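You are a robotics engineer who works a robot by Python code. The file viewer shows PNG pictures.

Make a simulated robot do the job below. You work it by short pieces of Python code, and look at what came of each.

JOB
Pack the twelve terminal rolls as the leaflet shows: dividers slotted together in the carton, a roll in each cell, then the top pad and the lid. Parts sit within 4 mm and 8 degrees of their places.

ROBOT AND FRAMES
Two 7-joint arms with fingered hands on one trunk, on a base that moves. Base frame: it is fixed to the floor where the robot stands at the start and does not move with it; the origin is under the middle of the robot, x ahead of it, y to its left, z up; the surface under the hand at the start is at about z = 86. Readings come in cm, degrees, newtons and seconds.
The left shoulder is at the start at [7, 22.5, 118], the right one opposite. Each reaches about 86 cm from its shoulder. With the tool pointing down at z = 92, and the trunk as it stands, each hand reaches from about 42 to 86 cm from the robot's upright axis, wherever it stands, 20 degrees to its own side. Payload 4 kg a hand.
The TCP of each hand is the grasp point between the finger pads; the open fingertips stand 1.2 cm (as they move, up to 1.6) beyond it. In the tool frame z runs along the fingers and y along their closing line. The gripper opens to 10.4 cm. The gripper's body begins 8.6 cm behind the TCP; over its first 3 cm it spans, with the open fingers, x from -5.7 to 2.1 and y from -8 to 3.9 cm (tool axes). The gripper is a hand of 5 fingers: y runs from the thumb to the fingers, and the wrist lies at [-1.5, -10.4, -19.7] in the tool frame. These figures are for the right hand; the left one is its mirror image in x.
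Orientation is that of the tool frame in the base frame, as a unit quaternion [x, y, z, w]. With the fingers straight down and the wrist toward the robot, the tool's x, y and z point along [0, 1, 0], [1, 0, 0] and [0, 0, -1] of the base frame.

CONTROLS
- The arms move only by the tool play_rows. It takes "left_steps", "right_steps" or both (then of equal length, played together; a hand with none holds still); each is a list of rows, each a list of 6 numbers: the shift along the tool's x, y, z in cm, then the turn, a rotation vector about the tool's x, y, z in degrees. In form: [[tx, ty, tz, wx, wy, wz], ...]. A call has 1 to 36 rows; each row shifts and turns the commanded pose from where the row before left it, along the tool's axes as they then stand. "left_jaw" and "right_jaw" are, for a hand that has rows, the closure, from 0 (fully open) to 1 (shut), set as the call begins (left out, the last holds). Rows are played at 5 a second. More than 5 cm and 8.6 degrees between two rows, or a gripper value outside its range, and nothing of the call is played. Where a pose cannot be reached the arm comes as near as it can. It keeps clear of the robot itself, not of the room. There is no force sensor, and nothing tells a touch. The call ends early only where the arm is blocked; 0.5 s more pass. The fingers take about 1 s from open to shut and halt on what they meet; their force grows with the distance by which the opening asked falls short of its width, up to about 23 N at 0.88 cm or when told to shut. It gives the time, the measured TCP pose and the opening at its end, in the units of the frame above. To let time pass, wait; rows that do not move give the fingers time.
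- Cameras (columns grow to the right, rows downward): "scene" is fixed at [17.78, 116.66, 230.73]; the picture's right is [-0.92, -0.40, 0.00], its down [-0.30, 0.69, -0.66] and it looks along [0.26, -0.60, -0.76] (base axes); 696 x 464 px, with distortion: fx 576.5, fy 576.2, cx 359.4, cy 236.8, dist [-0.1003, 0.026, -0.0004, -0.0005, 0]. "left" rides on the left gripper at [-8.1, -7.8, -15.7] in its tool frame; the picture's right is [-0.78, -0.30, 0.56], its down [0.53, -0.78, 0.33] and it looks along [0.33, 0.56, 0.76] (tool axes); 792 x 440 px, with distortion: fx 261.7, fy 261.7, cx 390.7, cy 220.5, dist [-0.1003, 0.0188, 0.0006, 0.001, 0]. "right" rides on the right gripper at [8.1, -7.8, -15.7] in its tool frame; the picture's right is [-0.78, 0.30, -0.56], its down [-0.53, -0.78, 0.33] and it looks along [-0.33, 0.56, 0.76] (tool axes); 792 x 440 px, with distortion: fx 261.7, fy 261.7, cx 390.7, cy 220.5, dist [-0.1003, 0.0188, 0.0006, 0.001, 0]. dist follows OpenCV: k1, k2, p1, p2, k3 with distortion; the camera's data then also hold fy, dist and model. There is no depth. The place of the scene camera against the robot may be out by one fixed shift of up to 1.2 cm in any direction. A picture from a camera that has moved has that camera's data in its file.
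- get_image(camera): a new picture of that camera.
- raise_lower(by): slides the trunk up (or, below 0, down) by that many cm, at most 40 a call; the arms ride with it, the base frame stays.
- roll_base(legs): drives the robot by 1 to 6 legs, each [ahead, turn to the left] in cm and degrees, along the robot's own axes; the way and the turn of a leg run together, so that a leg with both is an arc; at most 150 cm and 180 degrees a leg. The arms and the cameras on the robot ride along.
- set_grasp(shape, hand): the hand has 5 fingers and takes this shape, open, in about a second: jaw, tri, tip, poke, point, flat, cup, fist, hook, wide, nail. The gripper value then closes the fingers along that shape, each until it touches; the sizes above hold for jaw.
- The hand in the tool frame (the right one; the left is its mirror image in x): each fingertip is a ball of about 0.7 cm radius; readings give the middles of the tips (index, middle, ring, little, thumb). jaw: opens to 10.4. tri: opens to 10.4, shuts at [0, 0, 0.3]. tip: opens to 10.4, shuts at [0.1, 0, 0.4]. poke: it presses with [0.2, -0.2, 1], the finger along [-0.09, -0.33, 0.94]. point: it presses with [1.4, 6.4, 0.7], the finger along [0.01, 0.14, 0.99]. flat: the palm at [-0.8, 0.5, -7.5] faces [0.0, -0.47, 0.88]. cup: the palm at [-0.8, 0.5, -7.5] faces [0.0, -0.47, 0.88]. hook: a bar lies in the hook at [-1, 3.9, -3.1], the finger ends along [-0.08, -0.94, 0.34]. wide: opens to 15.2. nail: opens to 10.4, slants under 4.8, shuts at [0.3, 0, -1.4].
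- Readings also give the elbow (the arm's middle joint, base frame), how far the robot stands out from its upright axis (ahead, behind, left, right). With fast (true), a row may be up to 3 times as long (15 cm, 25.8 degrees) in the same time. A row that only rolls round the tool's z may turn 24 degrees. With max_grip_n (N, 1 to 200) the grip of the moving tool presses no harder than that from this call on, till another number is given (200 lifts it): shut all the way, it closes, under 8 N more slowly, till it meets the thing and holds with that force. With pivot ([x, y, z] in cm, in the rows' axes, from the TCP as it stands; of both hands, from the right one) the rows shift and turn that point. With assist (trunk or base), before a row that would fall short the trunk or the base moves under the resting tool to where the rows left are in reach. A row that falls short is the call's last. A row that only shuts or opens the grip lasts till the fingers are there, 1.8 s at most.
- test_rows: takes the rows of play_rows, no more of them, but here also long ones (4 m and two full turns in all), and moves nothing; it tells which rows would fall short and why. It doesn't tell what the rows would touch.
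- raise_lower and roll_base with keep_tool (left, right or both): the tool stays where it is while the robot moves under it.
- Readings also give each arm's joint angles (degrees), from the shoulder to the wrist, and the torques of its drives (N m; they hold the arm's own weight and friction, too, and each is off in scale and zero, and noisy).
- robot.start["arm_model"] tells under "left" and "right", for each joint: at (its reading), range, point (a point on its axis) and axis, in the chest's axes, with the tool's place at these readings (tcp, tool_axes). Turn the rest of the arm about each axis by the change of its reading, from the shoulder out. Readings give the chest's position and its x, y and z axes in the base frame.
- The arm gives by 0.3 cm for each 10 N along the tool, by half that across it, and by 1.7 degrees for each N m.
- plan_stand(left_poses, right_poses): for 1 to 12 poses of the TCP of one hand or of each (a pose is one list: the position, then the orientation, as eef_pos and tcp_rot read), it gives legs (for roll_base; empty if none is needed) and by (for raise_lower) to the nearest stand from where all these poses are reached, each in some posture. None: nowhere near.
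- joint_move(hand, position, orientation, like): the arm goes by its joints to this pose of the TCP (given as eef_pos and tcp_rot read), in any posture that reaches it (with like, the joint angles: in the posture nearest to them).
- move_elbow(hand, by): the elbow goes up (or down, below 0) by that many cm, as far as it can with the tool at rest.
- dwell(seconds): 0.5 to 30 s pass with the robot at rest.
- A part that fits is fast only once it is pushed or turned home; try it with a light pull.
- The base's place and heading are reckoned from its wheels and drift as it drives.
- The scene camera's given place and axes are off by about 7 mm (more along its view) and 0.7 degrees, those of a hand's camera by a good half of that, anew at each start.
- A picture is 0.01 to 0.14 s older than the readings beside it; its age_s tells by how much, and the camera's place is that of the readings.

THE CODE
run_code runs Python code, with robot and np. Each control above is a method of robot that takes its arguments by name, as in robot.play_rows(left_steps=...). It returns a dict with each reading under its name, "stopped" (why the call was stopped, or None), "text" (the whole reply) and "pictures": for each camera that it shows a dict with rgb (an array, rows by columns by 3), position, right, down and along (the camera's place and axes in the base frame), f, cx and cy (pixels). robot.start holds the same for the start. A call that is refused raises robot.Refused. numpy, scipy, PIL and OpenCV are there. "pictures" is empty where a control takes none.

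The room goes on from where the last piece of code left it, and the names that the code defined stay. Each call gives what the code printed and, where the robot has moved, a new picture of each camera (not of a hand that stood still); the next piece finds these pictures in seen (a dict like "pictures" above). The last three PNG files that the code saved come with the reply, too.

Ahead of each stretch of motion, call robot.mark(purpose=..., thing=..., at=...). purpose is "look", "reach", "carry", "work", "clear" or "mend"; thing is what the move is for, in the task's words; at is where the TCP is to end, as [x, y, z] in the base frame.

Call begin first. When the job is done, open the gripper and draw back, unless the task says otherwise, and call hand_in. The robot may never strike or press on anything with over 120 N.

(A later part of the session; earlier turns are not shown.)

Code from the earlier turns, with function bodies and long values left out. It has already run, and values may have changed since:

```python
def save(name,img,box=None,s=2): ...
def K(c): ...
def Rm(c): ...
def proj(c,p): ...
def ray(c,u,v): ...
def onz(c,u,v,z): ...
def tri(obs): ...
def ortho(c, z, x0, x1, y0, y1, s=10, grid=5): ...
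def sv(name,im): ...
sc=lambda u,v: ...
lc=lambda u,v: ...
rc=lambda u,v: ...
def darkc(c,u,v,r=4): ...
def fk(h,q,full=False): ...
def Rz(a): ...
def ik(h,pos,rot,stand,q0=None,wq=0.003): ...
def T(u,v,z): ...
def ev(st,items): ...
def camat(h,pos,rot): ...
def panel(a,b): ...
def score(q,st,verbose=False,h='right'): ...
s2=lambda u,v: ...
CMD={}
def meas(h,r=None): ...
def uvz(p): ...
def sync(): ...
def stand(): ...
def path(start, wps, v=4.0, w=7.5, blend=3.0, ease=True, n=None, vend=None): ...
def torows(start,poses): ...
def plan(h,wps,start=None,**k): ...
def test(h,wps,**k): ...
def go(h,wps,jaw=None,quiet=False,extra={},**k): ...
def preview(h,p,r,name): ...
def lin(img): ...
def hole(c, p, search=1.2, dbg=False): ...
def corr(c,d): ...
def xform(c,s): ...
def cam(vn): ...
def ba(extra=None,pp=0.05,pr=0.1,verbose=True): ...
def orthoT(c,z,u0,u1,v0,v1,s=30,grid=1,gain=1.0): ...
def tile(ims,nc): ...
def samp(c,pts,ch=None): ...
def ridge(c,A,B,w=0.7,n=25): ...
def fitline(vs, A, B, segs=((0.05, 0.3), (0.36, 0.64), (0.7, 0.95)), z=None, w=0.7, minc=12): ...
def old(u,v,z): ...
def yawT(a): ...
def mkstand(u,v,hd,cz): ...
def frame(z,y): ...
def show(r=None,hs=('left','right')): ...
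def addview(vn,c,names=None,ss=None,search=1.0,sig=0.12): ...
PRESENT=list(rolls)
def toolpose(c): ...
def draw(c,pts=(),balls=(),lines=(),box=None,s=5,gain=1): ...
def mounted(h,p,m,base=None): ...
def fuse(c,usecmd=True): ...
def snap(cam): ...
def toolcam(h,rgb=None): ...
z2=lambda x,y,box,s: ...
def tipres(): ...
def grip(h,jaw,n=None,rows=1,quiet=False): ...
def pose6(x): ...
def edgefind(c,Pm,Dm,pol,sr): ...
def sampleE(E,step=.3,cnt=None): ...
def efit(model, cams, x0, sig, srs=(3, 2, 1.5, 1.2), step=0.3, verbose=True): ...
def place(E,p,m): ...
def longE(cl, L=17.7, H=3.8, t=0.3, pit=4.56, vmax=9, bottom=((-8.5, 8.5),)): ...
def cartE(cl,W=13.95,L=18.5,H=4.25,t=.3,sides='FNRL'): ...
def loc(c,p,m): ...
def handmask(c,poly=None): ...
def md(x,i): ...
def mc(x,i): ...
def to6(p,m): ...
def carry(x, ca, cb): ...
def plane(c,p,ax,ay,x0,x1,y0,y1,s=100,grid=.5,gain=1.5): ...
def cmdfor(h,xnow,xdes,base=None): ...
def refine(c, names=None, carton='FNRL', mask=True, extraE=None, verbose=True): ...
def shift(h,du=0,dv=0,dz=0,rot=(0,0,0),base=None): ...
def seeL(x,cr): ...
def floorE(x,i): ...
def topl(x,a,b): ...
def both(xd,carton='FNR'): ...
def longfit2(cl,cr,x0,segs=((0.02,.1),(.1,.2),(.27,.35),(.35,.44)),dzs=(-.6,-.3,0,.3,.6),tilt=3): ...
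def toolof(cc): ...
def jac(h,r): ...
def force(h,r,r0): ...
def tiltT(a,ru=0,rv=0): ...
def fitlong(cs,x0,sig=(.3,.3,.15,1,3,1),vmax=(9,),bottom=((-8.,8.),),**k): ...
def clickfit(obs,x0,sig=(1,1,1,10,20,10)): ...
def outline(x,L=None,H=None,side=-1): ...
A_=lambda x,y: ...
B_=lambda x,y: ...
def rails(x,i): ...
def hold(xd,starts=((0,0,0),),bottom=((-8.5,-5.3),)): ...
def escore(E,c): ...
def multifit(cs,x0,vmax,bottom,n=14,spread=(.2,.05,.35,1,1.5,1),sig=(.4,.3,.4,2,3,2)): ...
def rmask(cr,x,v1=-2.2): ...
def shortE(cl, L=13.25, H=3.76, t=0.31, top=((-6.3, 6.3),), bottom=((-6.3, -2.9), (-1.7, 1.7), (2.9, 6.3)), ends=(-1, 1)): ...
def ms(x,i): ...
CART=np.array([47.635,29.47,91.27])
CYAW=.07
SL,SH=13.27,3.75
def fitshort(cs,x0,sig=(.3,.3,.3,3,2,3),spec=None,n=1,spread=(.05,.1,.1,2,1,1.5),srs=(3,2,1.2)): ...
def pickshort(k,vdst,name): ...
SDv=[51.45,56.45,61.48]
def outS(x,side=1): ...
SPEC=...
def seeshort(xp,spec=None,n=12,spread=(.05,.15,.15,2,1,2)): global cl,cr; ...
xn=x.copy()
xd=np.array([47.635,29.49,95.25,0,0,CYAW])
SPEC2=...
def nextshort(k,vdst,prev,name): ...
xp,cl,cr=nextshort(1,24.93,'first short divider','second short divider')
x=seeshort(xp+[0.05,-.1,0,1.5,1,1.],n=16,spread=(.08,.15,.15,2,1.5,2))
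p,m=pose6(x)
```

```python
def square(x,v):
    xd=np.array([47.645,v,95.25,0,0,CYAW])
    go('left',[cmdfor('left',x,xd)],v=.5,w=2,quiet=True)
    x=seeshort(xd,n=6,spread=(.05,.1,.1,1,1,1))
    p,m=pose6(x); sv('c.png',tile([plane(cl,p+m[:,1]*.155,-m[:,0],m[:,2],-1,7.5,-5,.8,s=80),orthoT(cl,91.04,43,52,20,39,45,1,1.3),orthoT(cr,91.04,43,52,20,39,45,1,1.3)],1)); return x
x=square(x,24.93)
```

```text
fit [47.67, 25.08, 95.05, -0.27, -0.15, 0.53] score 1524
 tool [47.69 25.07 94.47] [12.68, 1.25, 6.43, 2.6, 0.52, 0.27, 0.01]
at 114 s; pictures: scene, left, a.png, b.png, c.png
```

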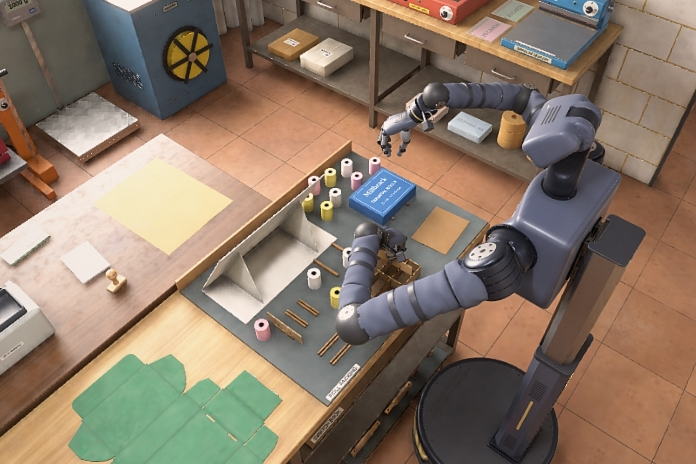

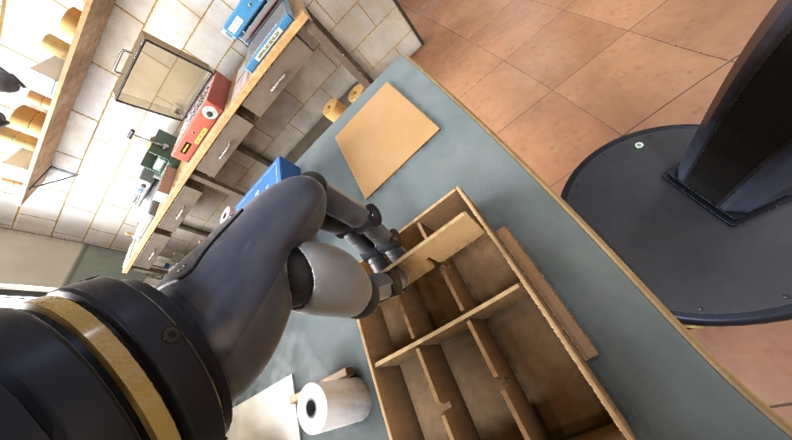

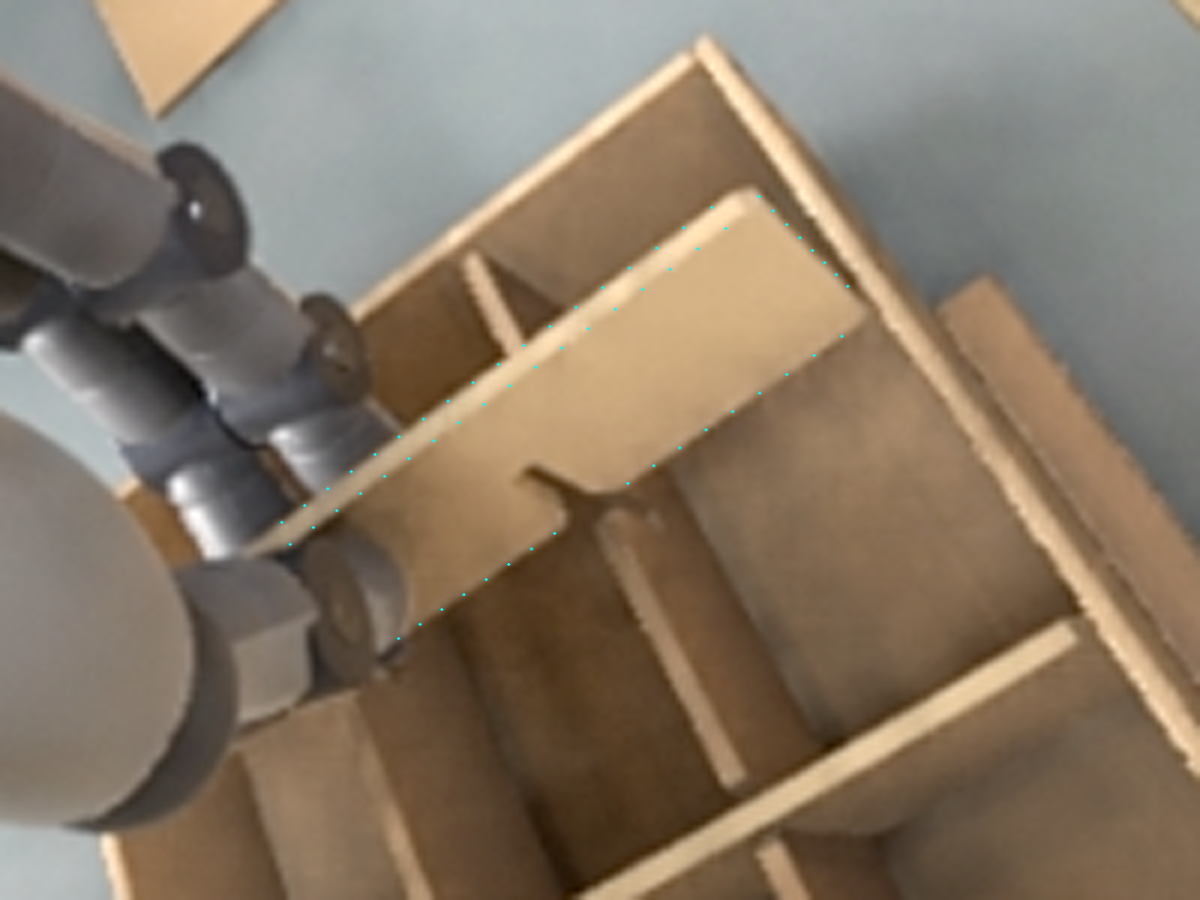

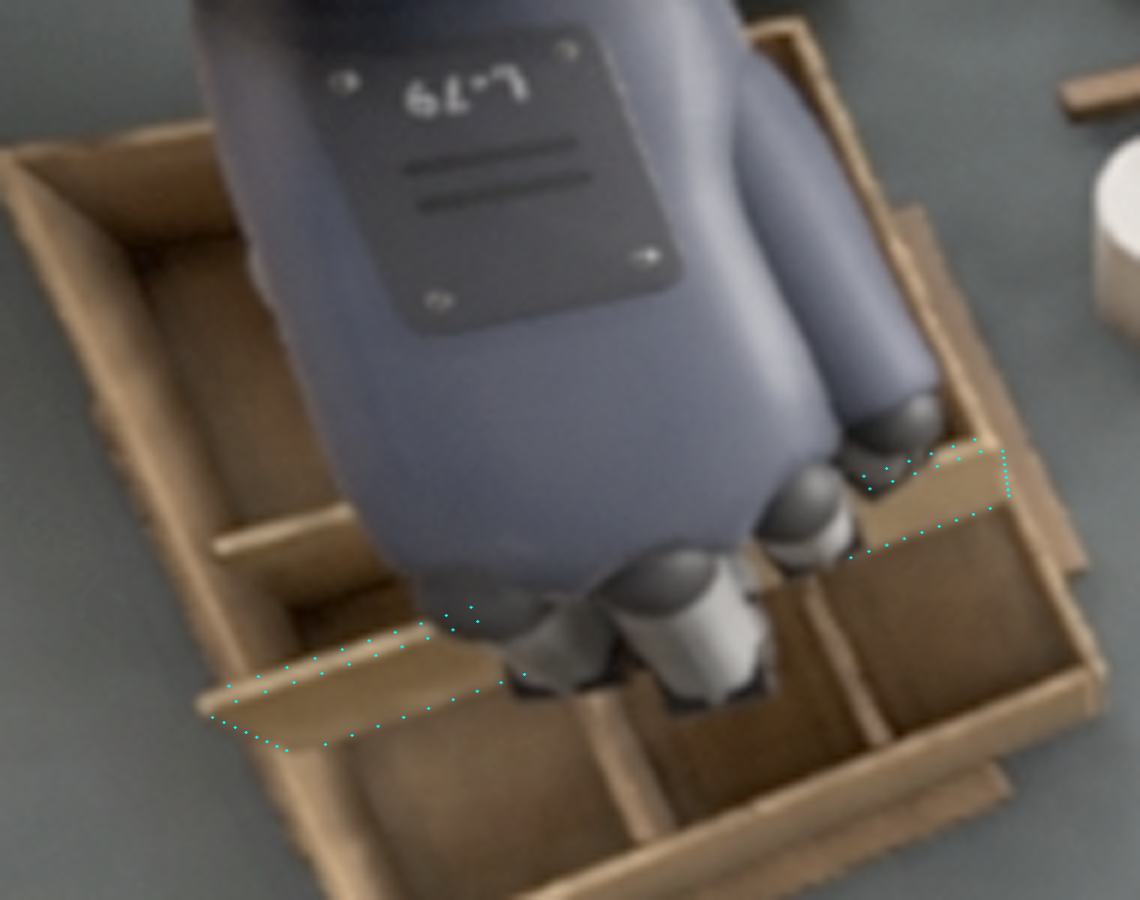

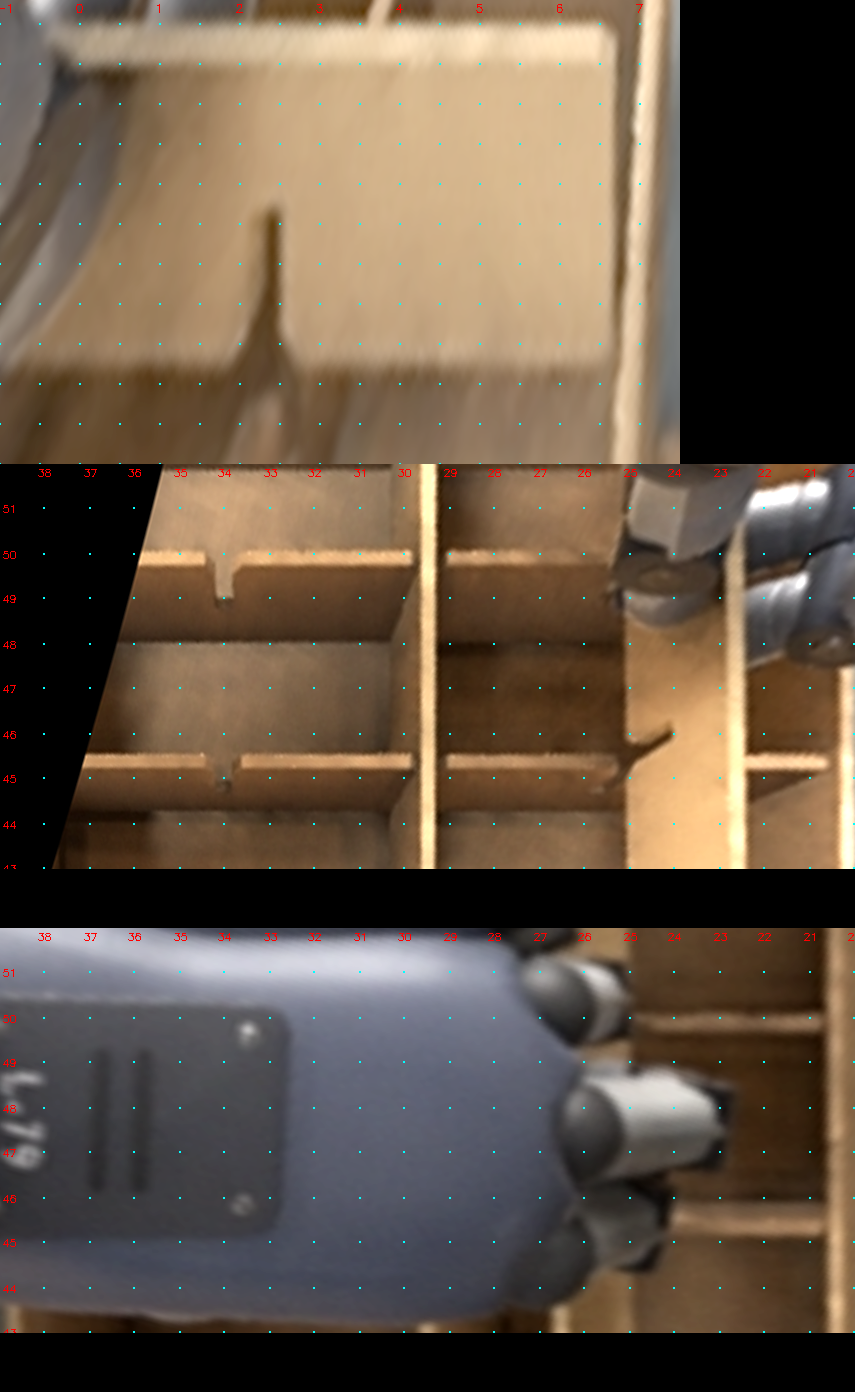

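```python
def slotdown(x,v):
    f=lambda z:cmdfor('left',x,[47.655,v,z,0,0,CYAW])
    go('left',[f(x[2]-.05)+(.15,),f(94.1)+(.45,),f(91.0)+(.8,)],blend=0)
    return seeshort([47.635,v,91.1,0,0,0],spec=SPEC2,n=10,spread=(0,.1,.4,1,1.5,1))
x=slotdown(x,24.92)
```

```text
t 116.1 stopped None base [9.15, 16.99, -15.0] chest [9.22, 17.17, 133.15]
  left uvz [47.56 24.99 90.74] err [-0.09  0.17  0.22] [-0.32 -0.06 -0.14] w 0.01 q [ 50.  41. -79. 100.  84. -49. -47.] elb [ 33.  61. 117.]
   tips [[-0.96, 0.74, 0.39], [0.87, 0.49, 0.29], [2.54, -0.53, -6.59], [3.74, -0.46, -7.08], [-0.03, -0.74, 0.3]]
 fit [47.64, 24.96, 91.32, 1.7, 4.12, -1.78] score 291
 tool [47.6  24.9  90.86] [8.76, 2.32, 3.0, 1.08, -0.01, -0.09, -0.1]
at 116 s; pictures: scene, left, a.png, b.png
```

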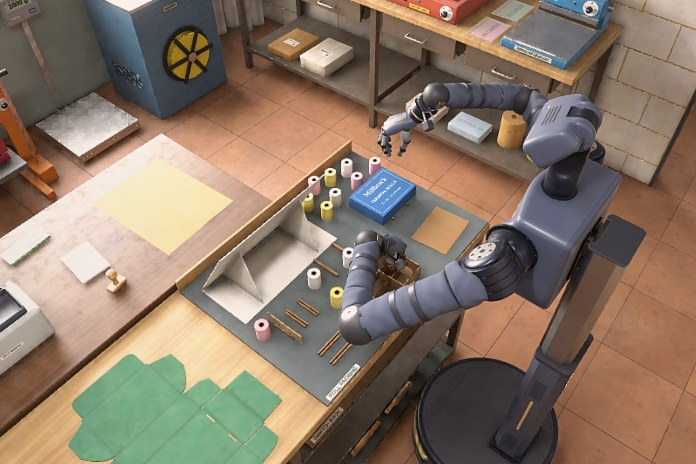

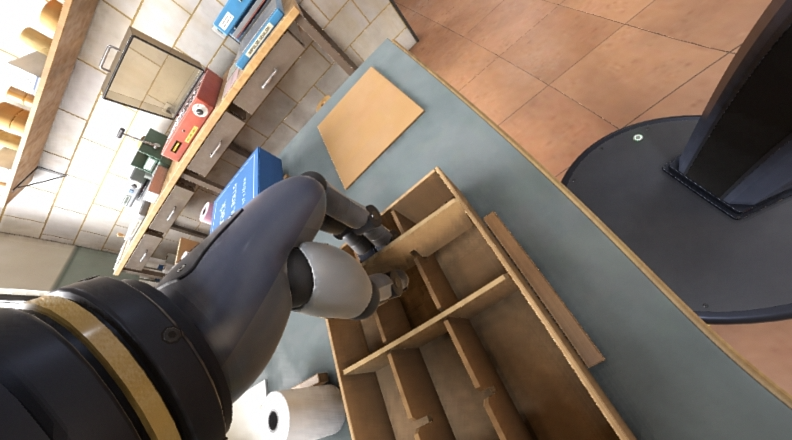

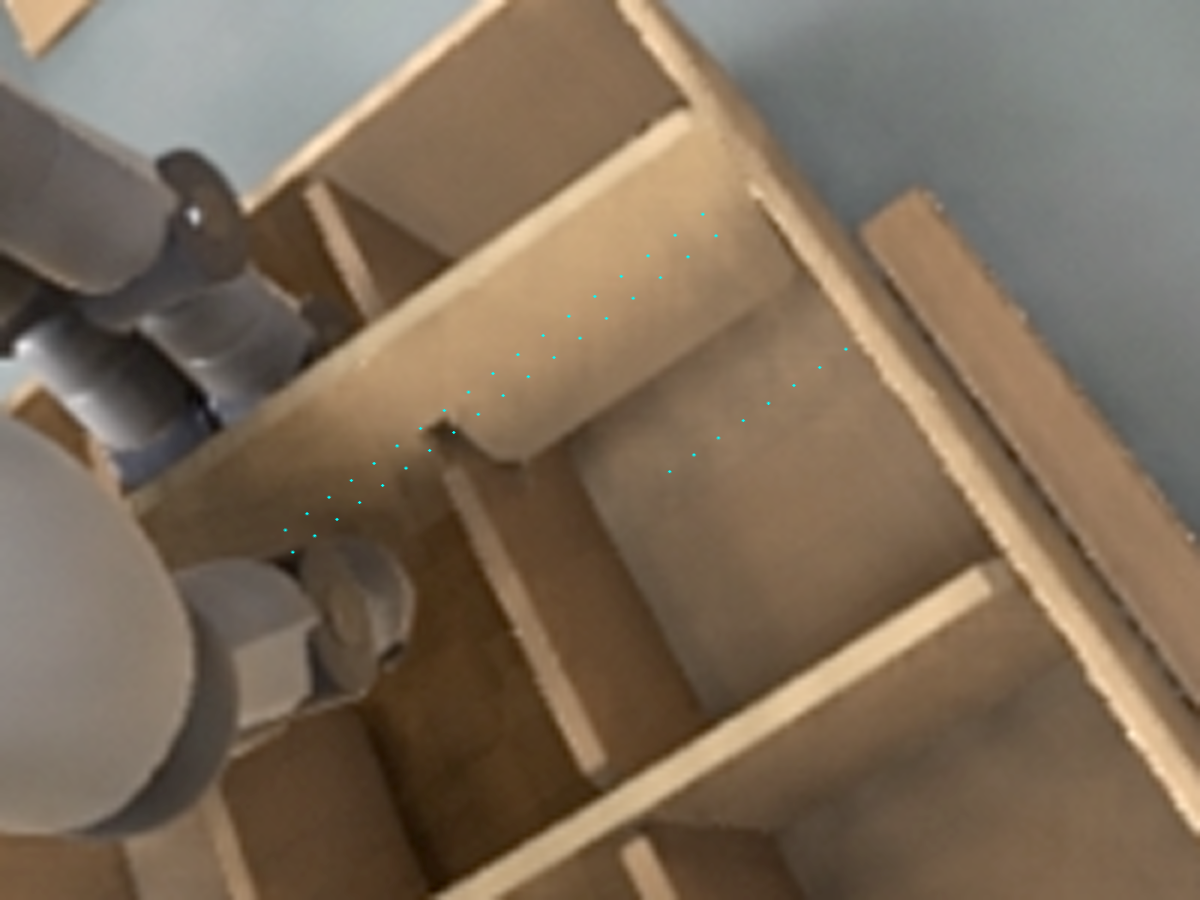

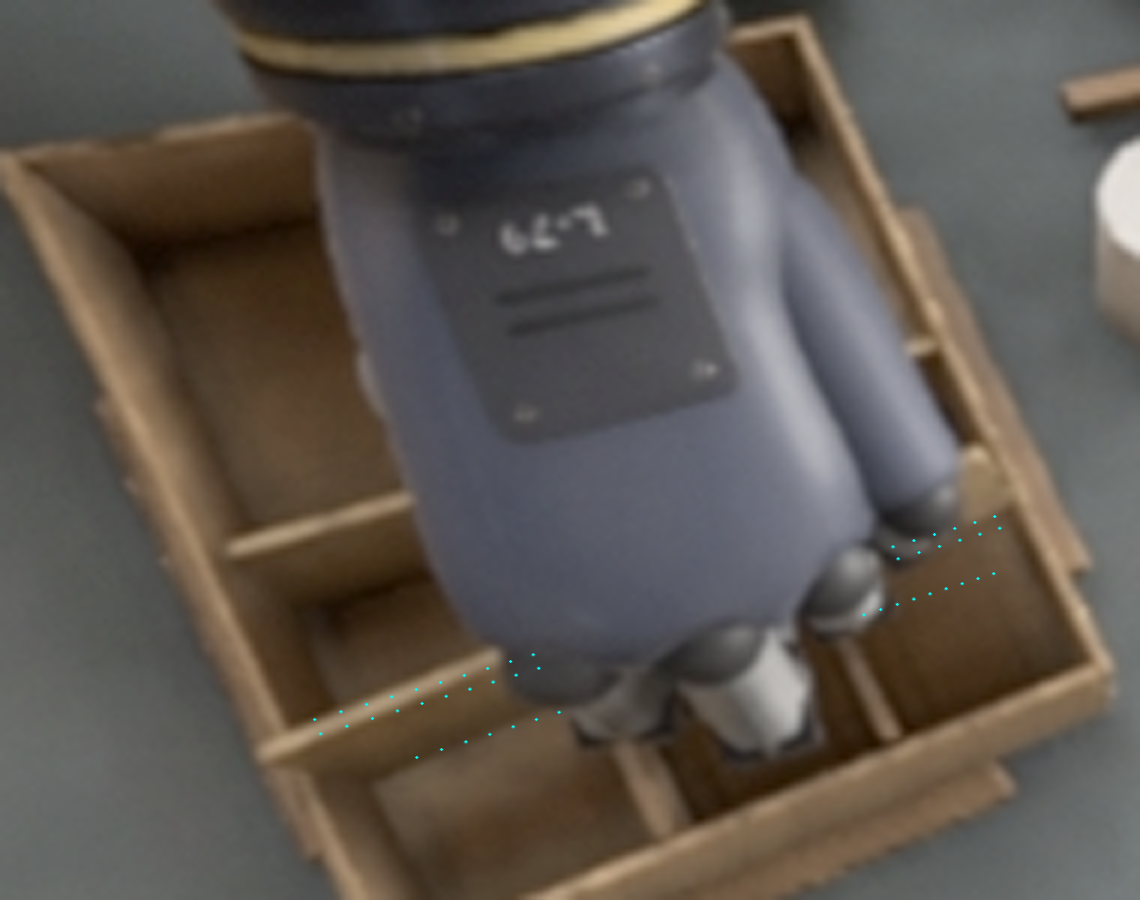

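```python
crr=refine(snap('right'),carton=''); crr['mask']=None
cll=refine(snap('left'),carton='')
xc2=efit(lambda x,i:place(cartE(None,t=.3,sides='FNR'),*pose6(x)),[crr,cll],np.r_[CART,0,0,CYAW],[.3,.3,.2,1,1,1],step=.3)
x=seeshort([47.635,24.92,93.2,0,0,0],spec=[dict(top=((-6.2,1.5),),bottom=((-6.,-3.),),ends=()),dict(top=((-6.2,-3),),bottom=((-5.5,-3.),(4.5,6.2)),ends=())],n=16,spread=(0,.1,.4,1.5,2,1))
p,m=pose6(x); sv('c.png',tile([plane(cl,p+m[:,1]*.155,-m[:,0],m[:,2],-2,7.5,-5,.8,s=80),orthoT(cl,91.04,40,55,20,36,50,1,1.3)],1))
```

```text
right trim [ 0.01 -0.01  0.02  0.01  0.04  0.03] holes [('W1', 0.1), ('W2', 0.0), ('Y2', 0.0), ('Y3', 0.0), ('W3', 0.0), ('P3', 0.0)] edge None
left trim [-0.01 -0.03 -0.01  0.07 -0.03  0.05] holes [('P4', 0.0)] edge None
 x [47.68, 29.47, 91.32, 1.12, 0.4, 0.43] 
 sd [0.0, 0.0, 0.01, 0.08, 0.08, 0.03] n 502 med px 0.25 inl 0.83
 fit [47.59, 24.95, 93.72, -0.19, -7.68, 2.56] score 847
 tool [47.6  24.9  90.85] [8.76, 2.32, 3.0, 1.08, -0.01, -0.09, -0.1]
at 116 s; pictures: a.png, b.png, c.png
```

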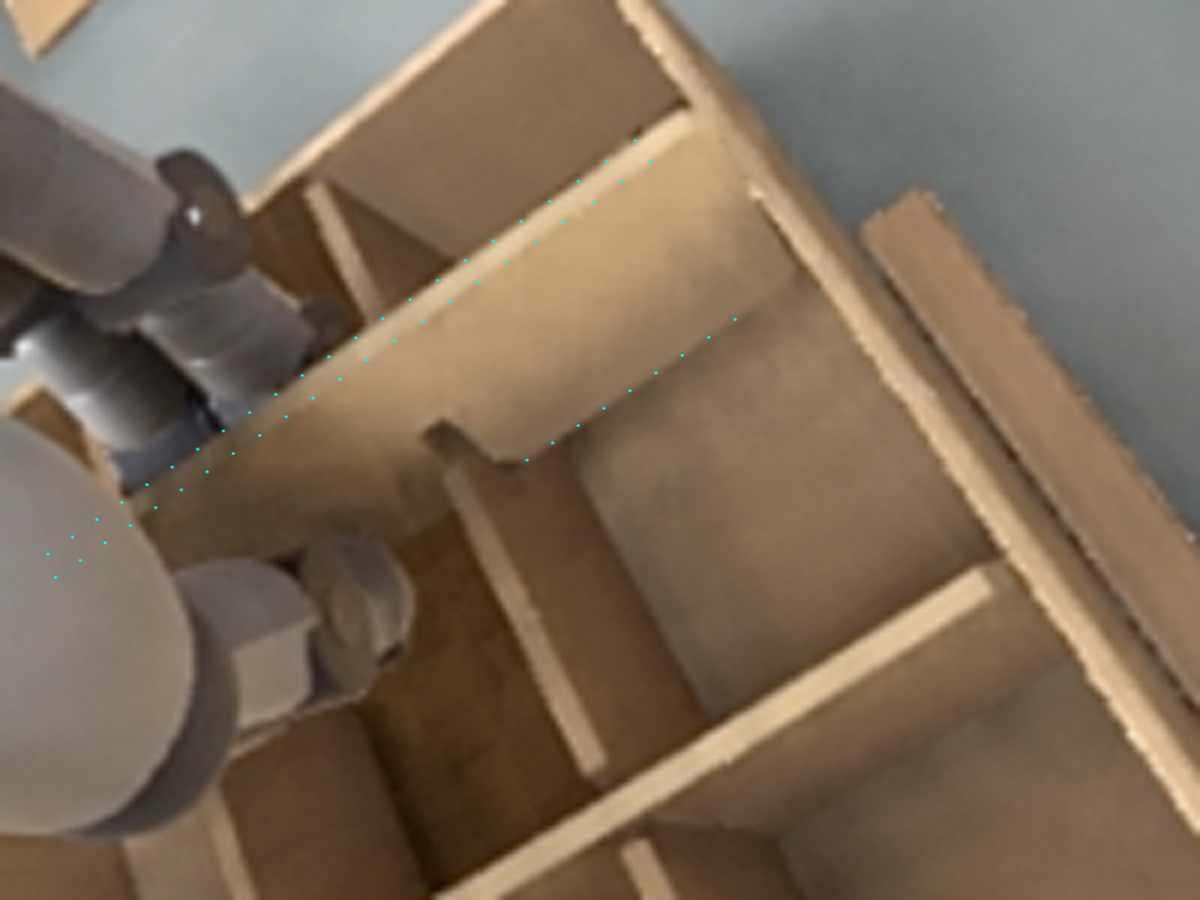

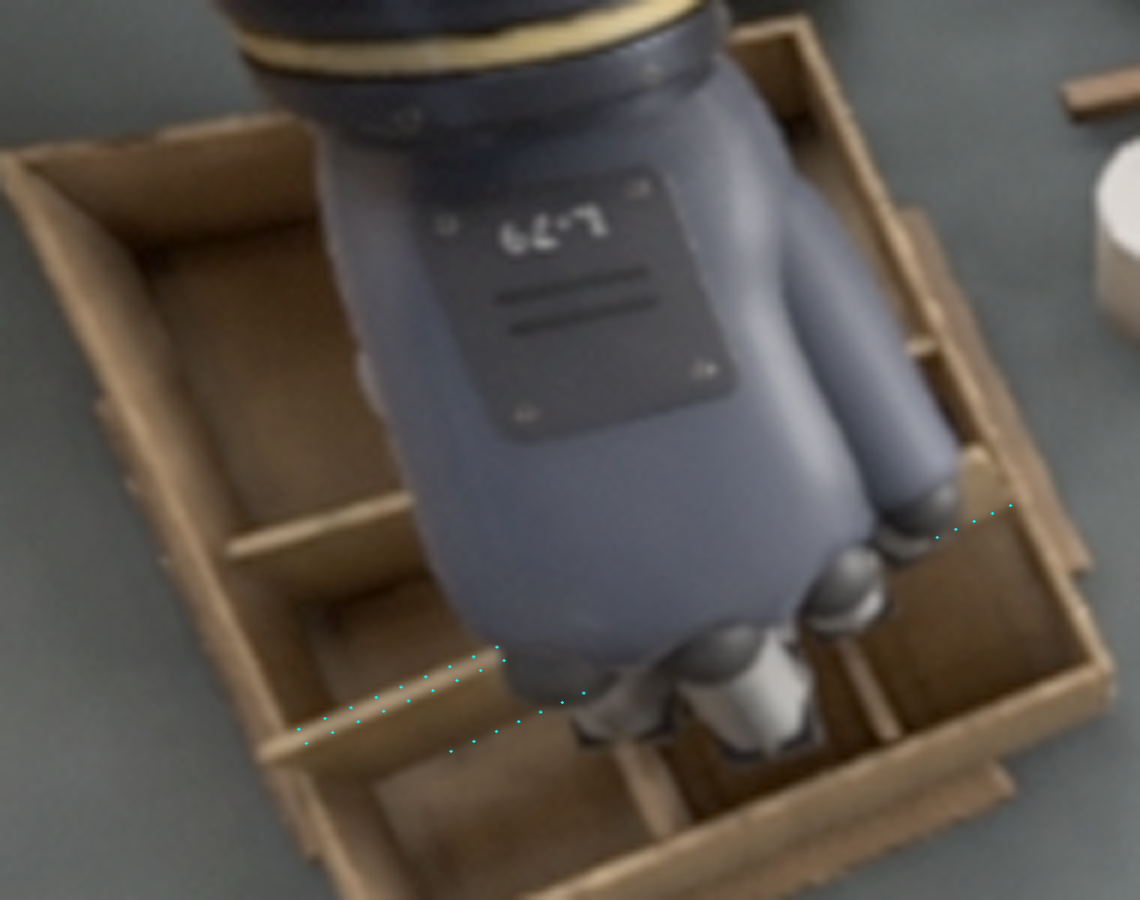

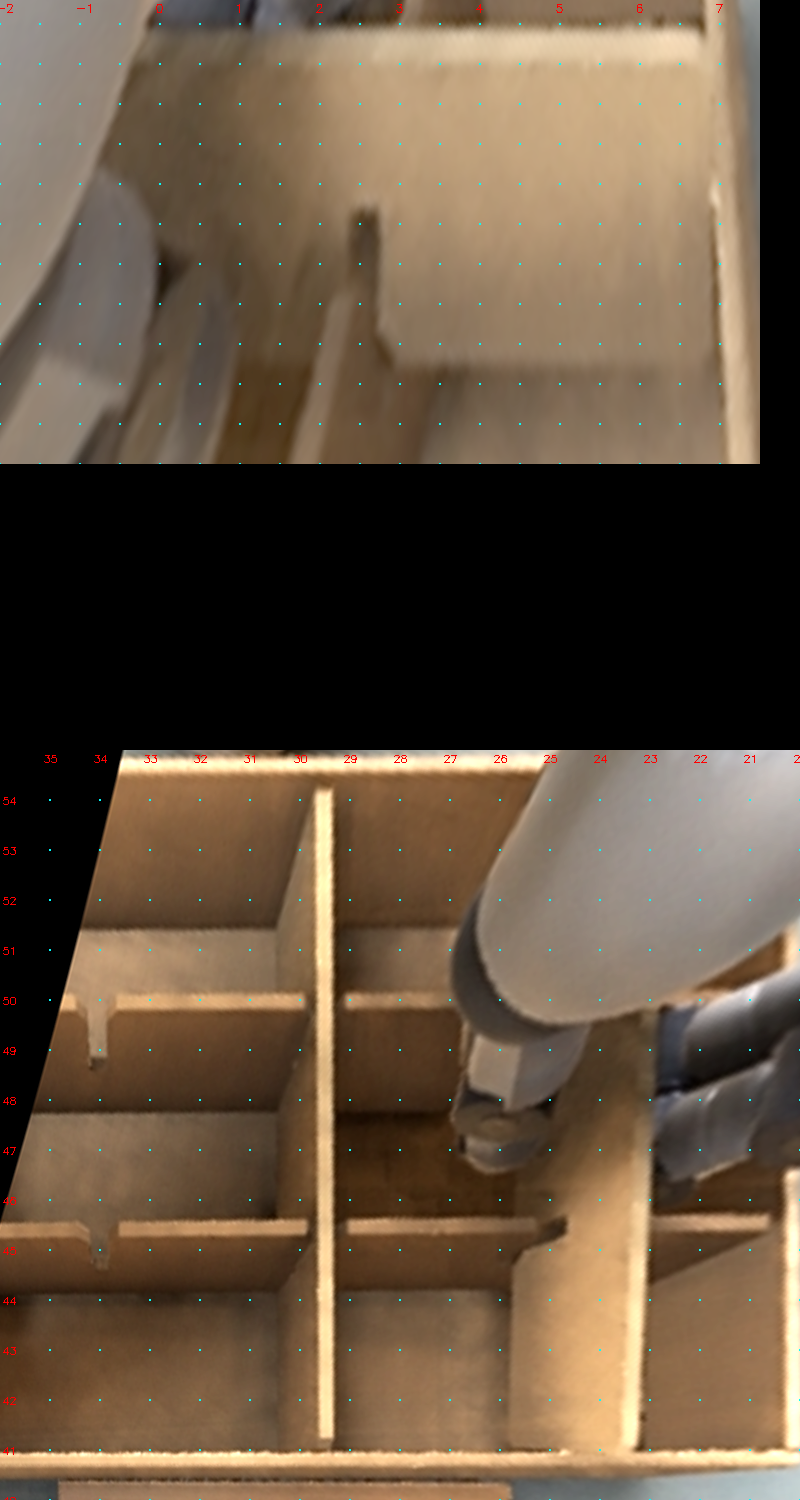

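```python
robot.mark(purpose='mend',thing='second short divider, cocked in its slots',at=shift('left',0,0,.8)[0].tolist())
go('left',[shift('left',0,0,.8)],v=.4,quiet=True)
grip('left',0.92,rows=3)
crr=refine(snap('right'),carton=''); crr['mask']=None
cll=refine(snap('left'),carton='')
xc2=efit(lambda x,i:place(cartE(None,t=.3,sides='FNR'),*pose6(x)),[crr,cll],np.r_[CART,0,0,CYAW],[.3,.3,.2,1,1,1],step=.3)
sv('a.png',draw(cll,lines=outS([47.635,24.92,91.04,0,0,0]),box=(340,170,540,330),s=6,gain=1.3)); sv('b.png',draw(crr,lines=outS([47.635,24.92,91.04,0,0,0],-1),box=(30,140,220,290),s=6,gain=1.3))
```

```text
t 118.8 stopped None base [9.15, 16.99, -15.0] chest [9.21, 17.04, 133.05]
  left uvz [47.61 24.87 91.16] err [-0.04  0.05 -0.16] [-0.1   0.07 -0.02] w 0.88 q [ 50.  41. -78. 101.  84. -49. -46.] elb [ 33.  61. 117.]
   tips [[-0.87, 1.14, 0.39], [0.86, 1.13, 0.36], [2.5, -0.73, -5.56], [3.66, -0.78, -6.3], [0.0, -1.09, 0.31]]
right trim [ 0.03 -0.01  0.03 -0.02  0.08  0.04] holes [('W1', 0.1), ('W2', 0.1), ('Y2', 0.1), ('Y3', 0.1), ('W3', 0.1), ('P3', 0.1)] edge None
left trim [ 0.01  0.    0.02 -0.01 -0.01 -0.05] holes [('W2', 0.0), ('P4', 0.0)] edge None
 x [47.66, 29.4, 91.29, 0.17, 0.06, 0.22] 
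 sd [0.0, 0.0, 0.01, 0.08, 0.09, 0.03] n 502 med px 0.22 inl 0.90
at 119 s; pictures: scene, left, a.png, b.png
```

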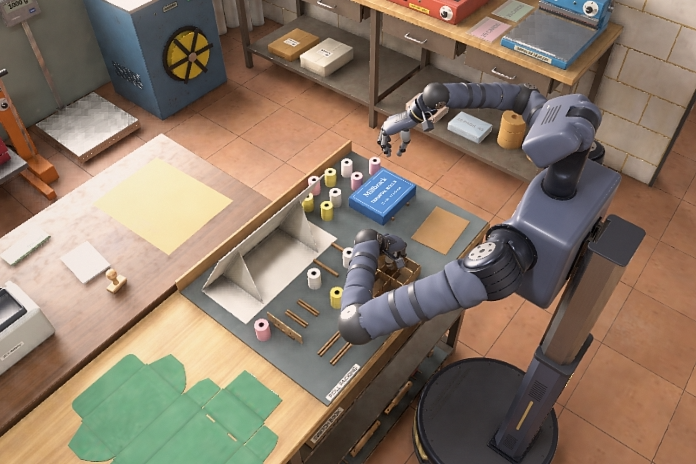

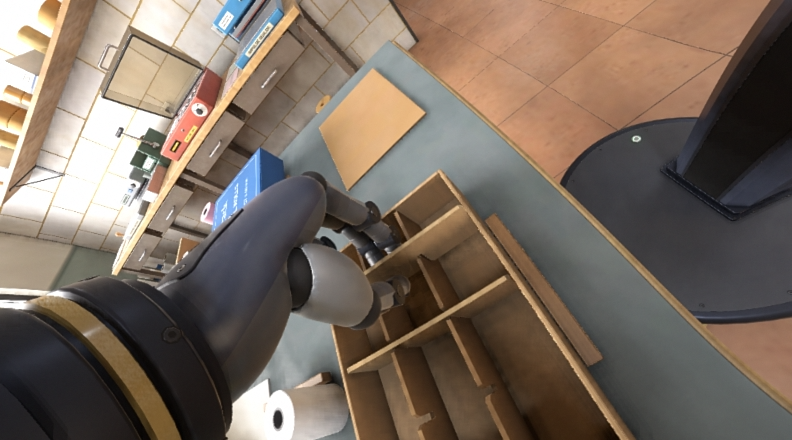

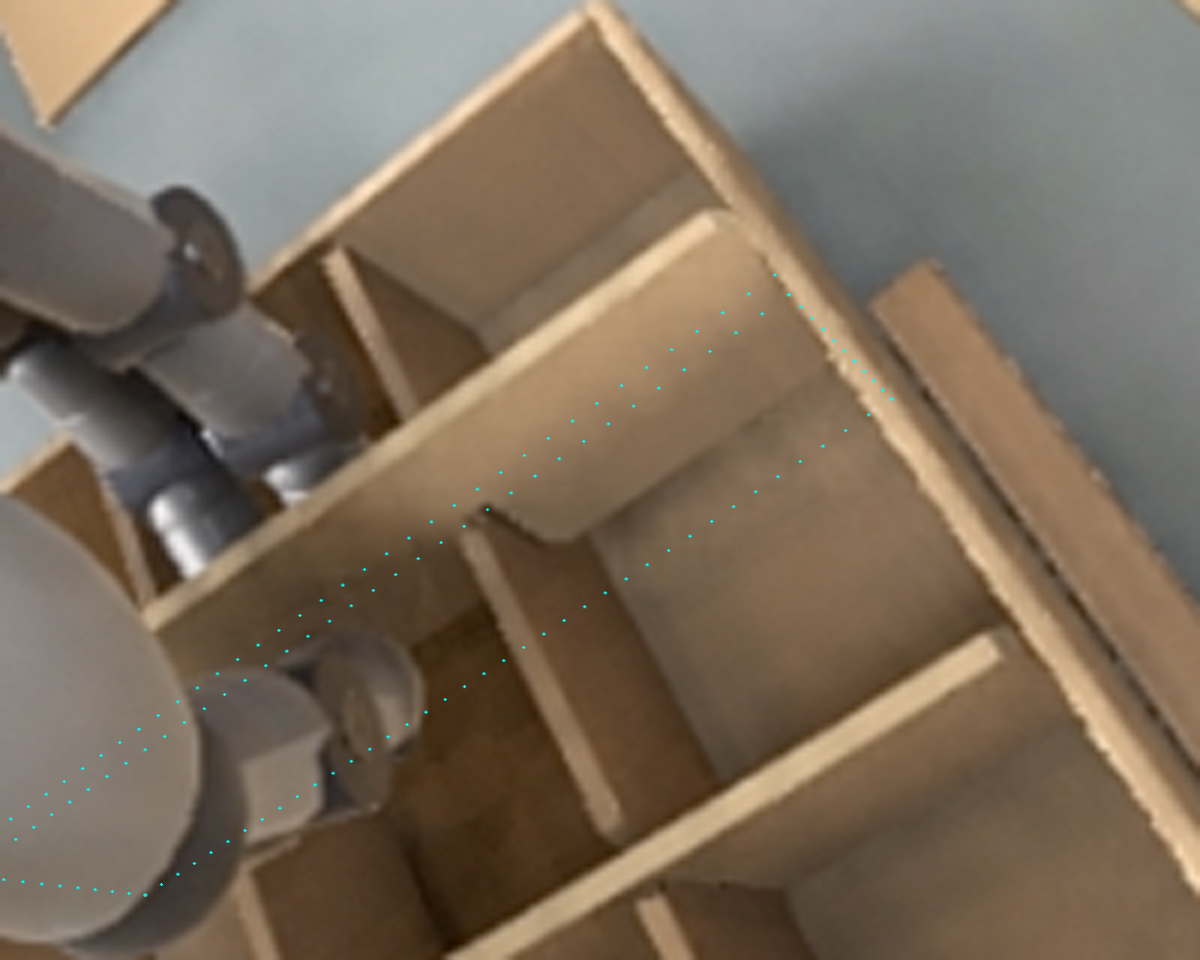

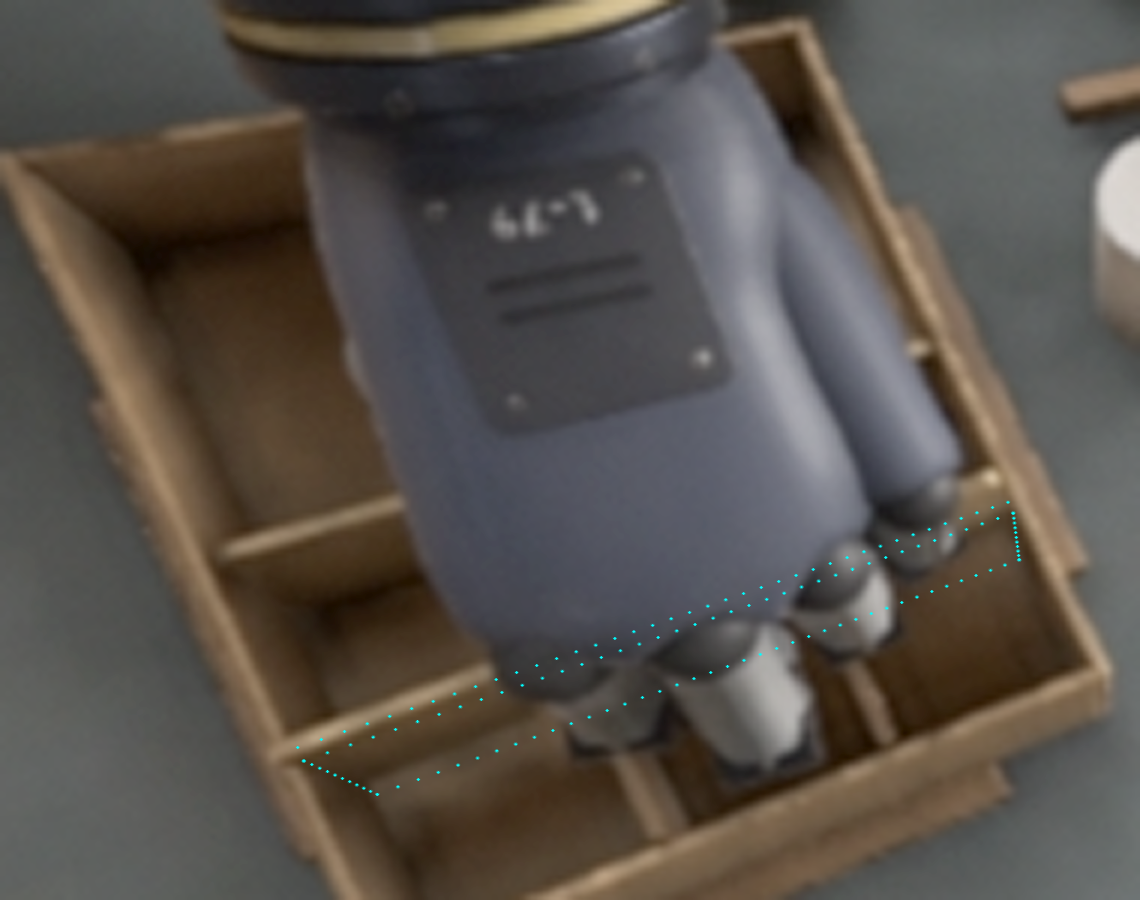

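```python
def updcarton(cs):
    global CART,CYAW
    xc2=efit(lambda x,i:place(cartE(None,t=.3 if cs[i]['name']=='right' else .27,sides='FNRL'),*pose6([x[0],x[1],91.27,0,0,x[2]])),cs,[CART[0],CART[1],CYAW],[.3,.3,1],step=.3)
    CART=np.array([xc2[0],xc2[1],91.27]); CYAW=xc2[2]
updcarton([crr,cll])
SP3=[dict(top=((-6.2,1.5),),bottom=((-6.,-3.),),ends=()),dict(top=((-6.2,-3),(5.4,6.3)),bottom=((-5.5,-3.),),ends=())]
x=seeshort([47.635,24.92,92.9,0,-3,0],spec=SP3,n=20,spread=(0,.1,.3,1.5,2,1))
p,m=pose6(x); sv('c.png',tile([plane(cl,p+m[:,1]*.155,-m[:,0],m[:,2],-2,7.5,-5,.8,s=80),orthoT(cl,91.04,40,55,20,36,50,1,1.3)],1))
```

```text
x [47.67, 29.41, 0.2] 
 sd [0.0, 0.0, 0.02] n 555 med px 0.16 inl 0.90
 fit [47.63, 24.8, 93.01, 1.74, -4.36, 1.49] score 876
 tool [47.64 24.86 91.26] [12.24, 1.72, 5.97, 2.98, 0.48, 0.35, -0.01]
at 119 s; pictures: a.png, b.png, c.png
```

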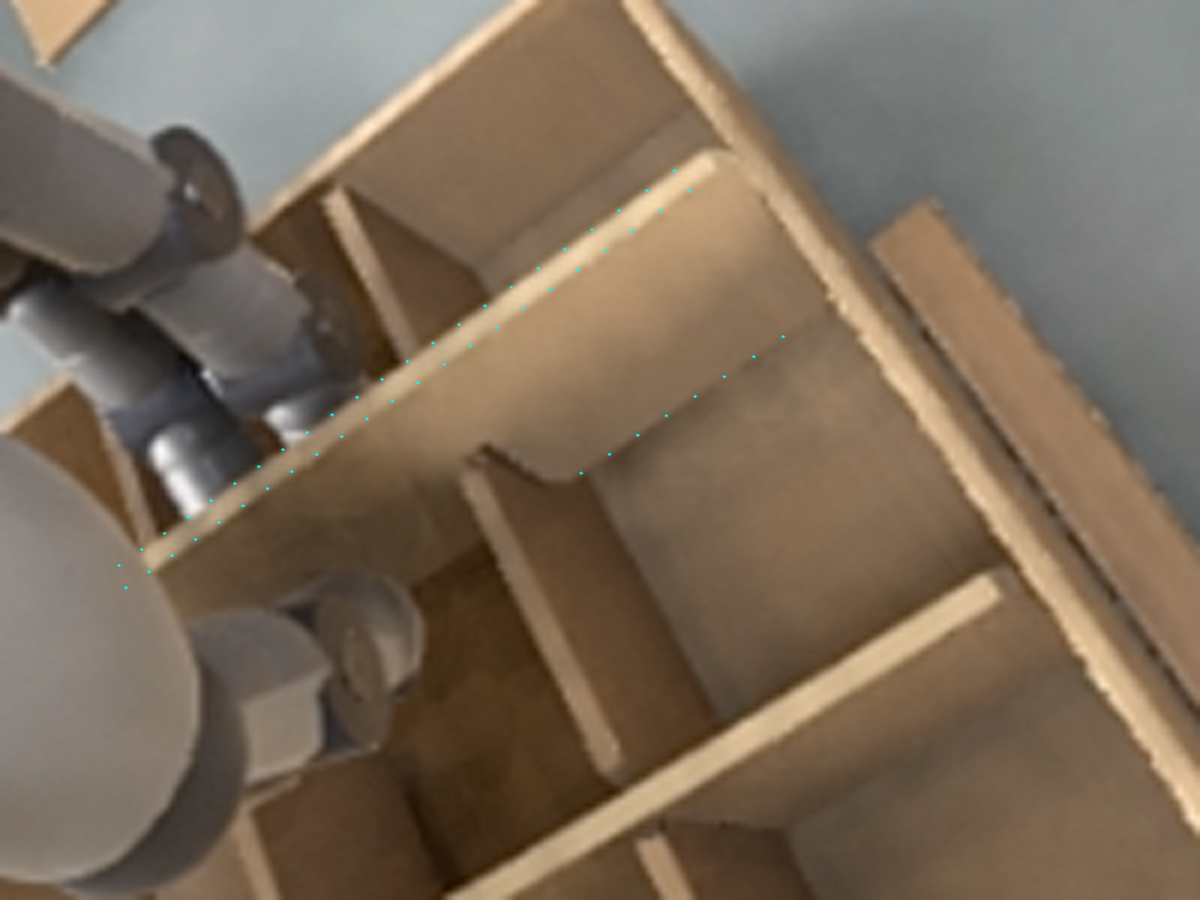

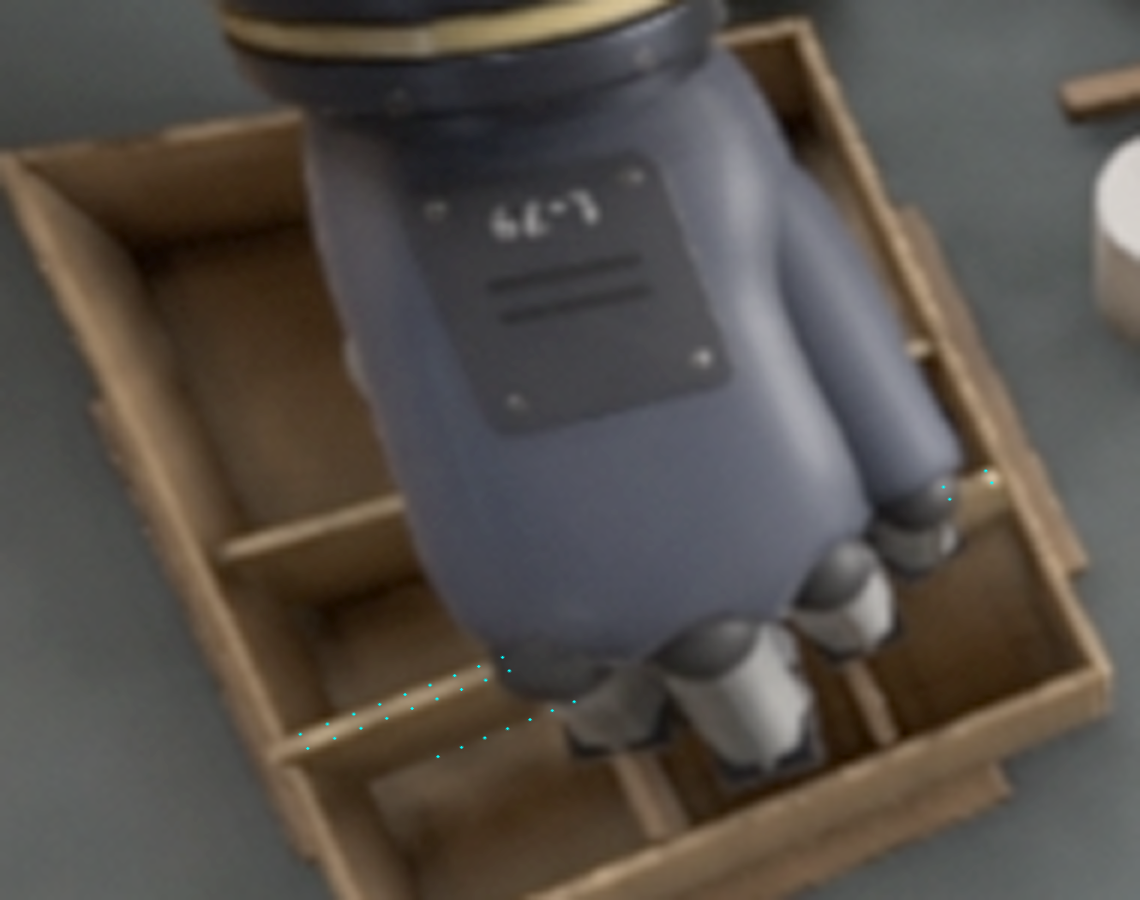

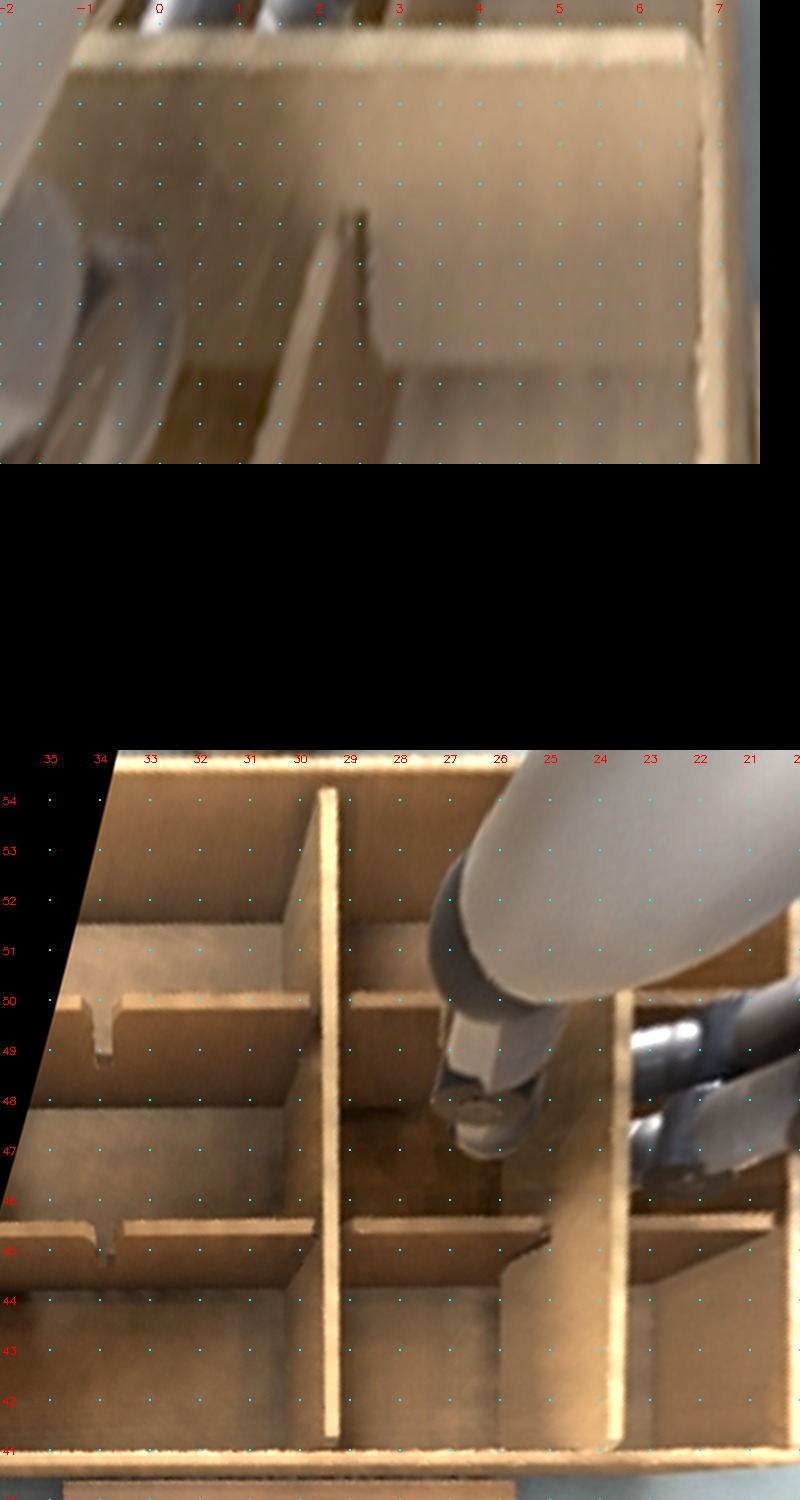

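```python
import inspect
print(SPEC,SPEC2,SP3,SL,SH,SDv)
show()
cl=refine(snap('left')); cr=refine(snap('right'),carton='FNR')
sv('a.png',draw(cl,box=(250,130,600,400),s=4,gain=1.3)); sv('b.png',draw(cr,box=(0,100,260,330),s=5,gain=1.3))
```

```text
[{'top': ((-6.2, 0),), 'bottom': ((-6.2, -2.9), (-1.7, 1.0)), 'ends': (-1,)}, {'top': ((-6.2, -2.8), (4.0, 6.2)), 'bottom': ((-6.2, -3.0), (3.2, 6.2))}] [{'top': ((-6.2, 0),), 'bottom': ((-6.0, -3.3),), 'ends': ()}, {'top': ((-6.2, -2.8), (4.0, 6.2)), 'bottom': ((-5.5, -3.0), (3.2, 6.2)), 'ends': ()}] [{'top': ((-6.2, 1.5),), 'bottom': ((-6.0, -3.0),), 'ends': ()}, {'top': ((-6.2, -3), (5.4, 6.3)), 'bottom': ((-5.5, -3.0),), 'ends': ()}] 13.27 3.75 [51.45, 56.45, 61.48]
t 118.8 stopped None base [9.15, 16.99, -15.0] chest [9.21, 17.04, 133.05]
  left uvz [47.61 24.87 91.16] err [-0.04  0.05 -0.16] [-0.1   0.07 -0.02] w 0.88 q [ 50.  41. -78. 101.  84. -49. -46.] elb [ 33.  61. 117.]
   tips [[-0.87, 1.14, 0.39], [0.86, 1.13, 0.36], [2.5, -0.73, -5.56], [3.66, -0.78, -6.3], [0.0, -1.09, 0.31]]
  right uvz [ 60.89   8.69 117.96] err [0.04 0.04 0.07] [-0.15 -0.06 -0.16] w 1.5 q [ 81.  40. -70. 105.  69. -72.  29.] elb [ 37. -24. 129.]
   tips [[0.59, 1.52, 0.46], [-1.13, 1.52, 0.33], [-2.74, 1.53, 0.04], [-4.17, 1.78, -1.17], [0.0, -1.5, 0.23]]
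left trim [ 0.01 -0.01  0.02 -0.02 -0.   -0.06] holes [('W2', 0.1), ('P4', 0.0)] edge (np.int64(140), np.float64(0.12))
right trim [-0.02 -0.01  0.04 -0.02  0.12  0.05] holes [('W1', 0.0), ('W2', 0.1), ('Y2', 0.0), ('Y3', 0.0), ('W3', 0.1), ('P3', 0.1)] edge (np.int64(235), np.float64(0.17))
at 119 s; pictures: a.png, b.png
```

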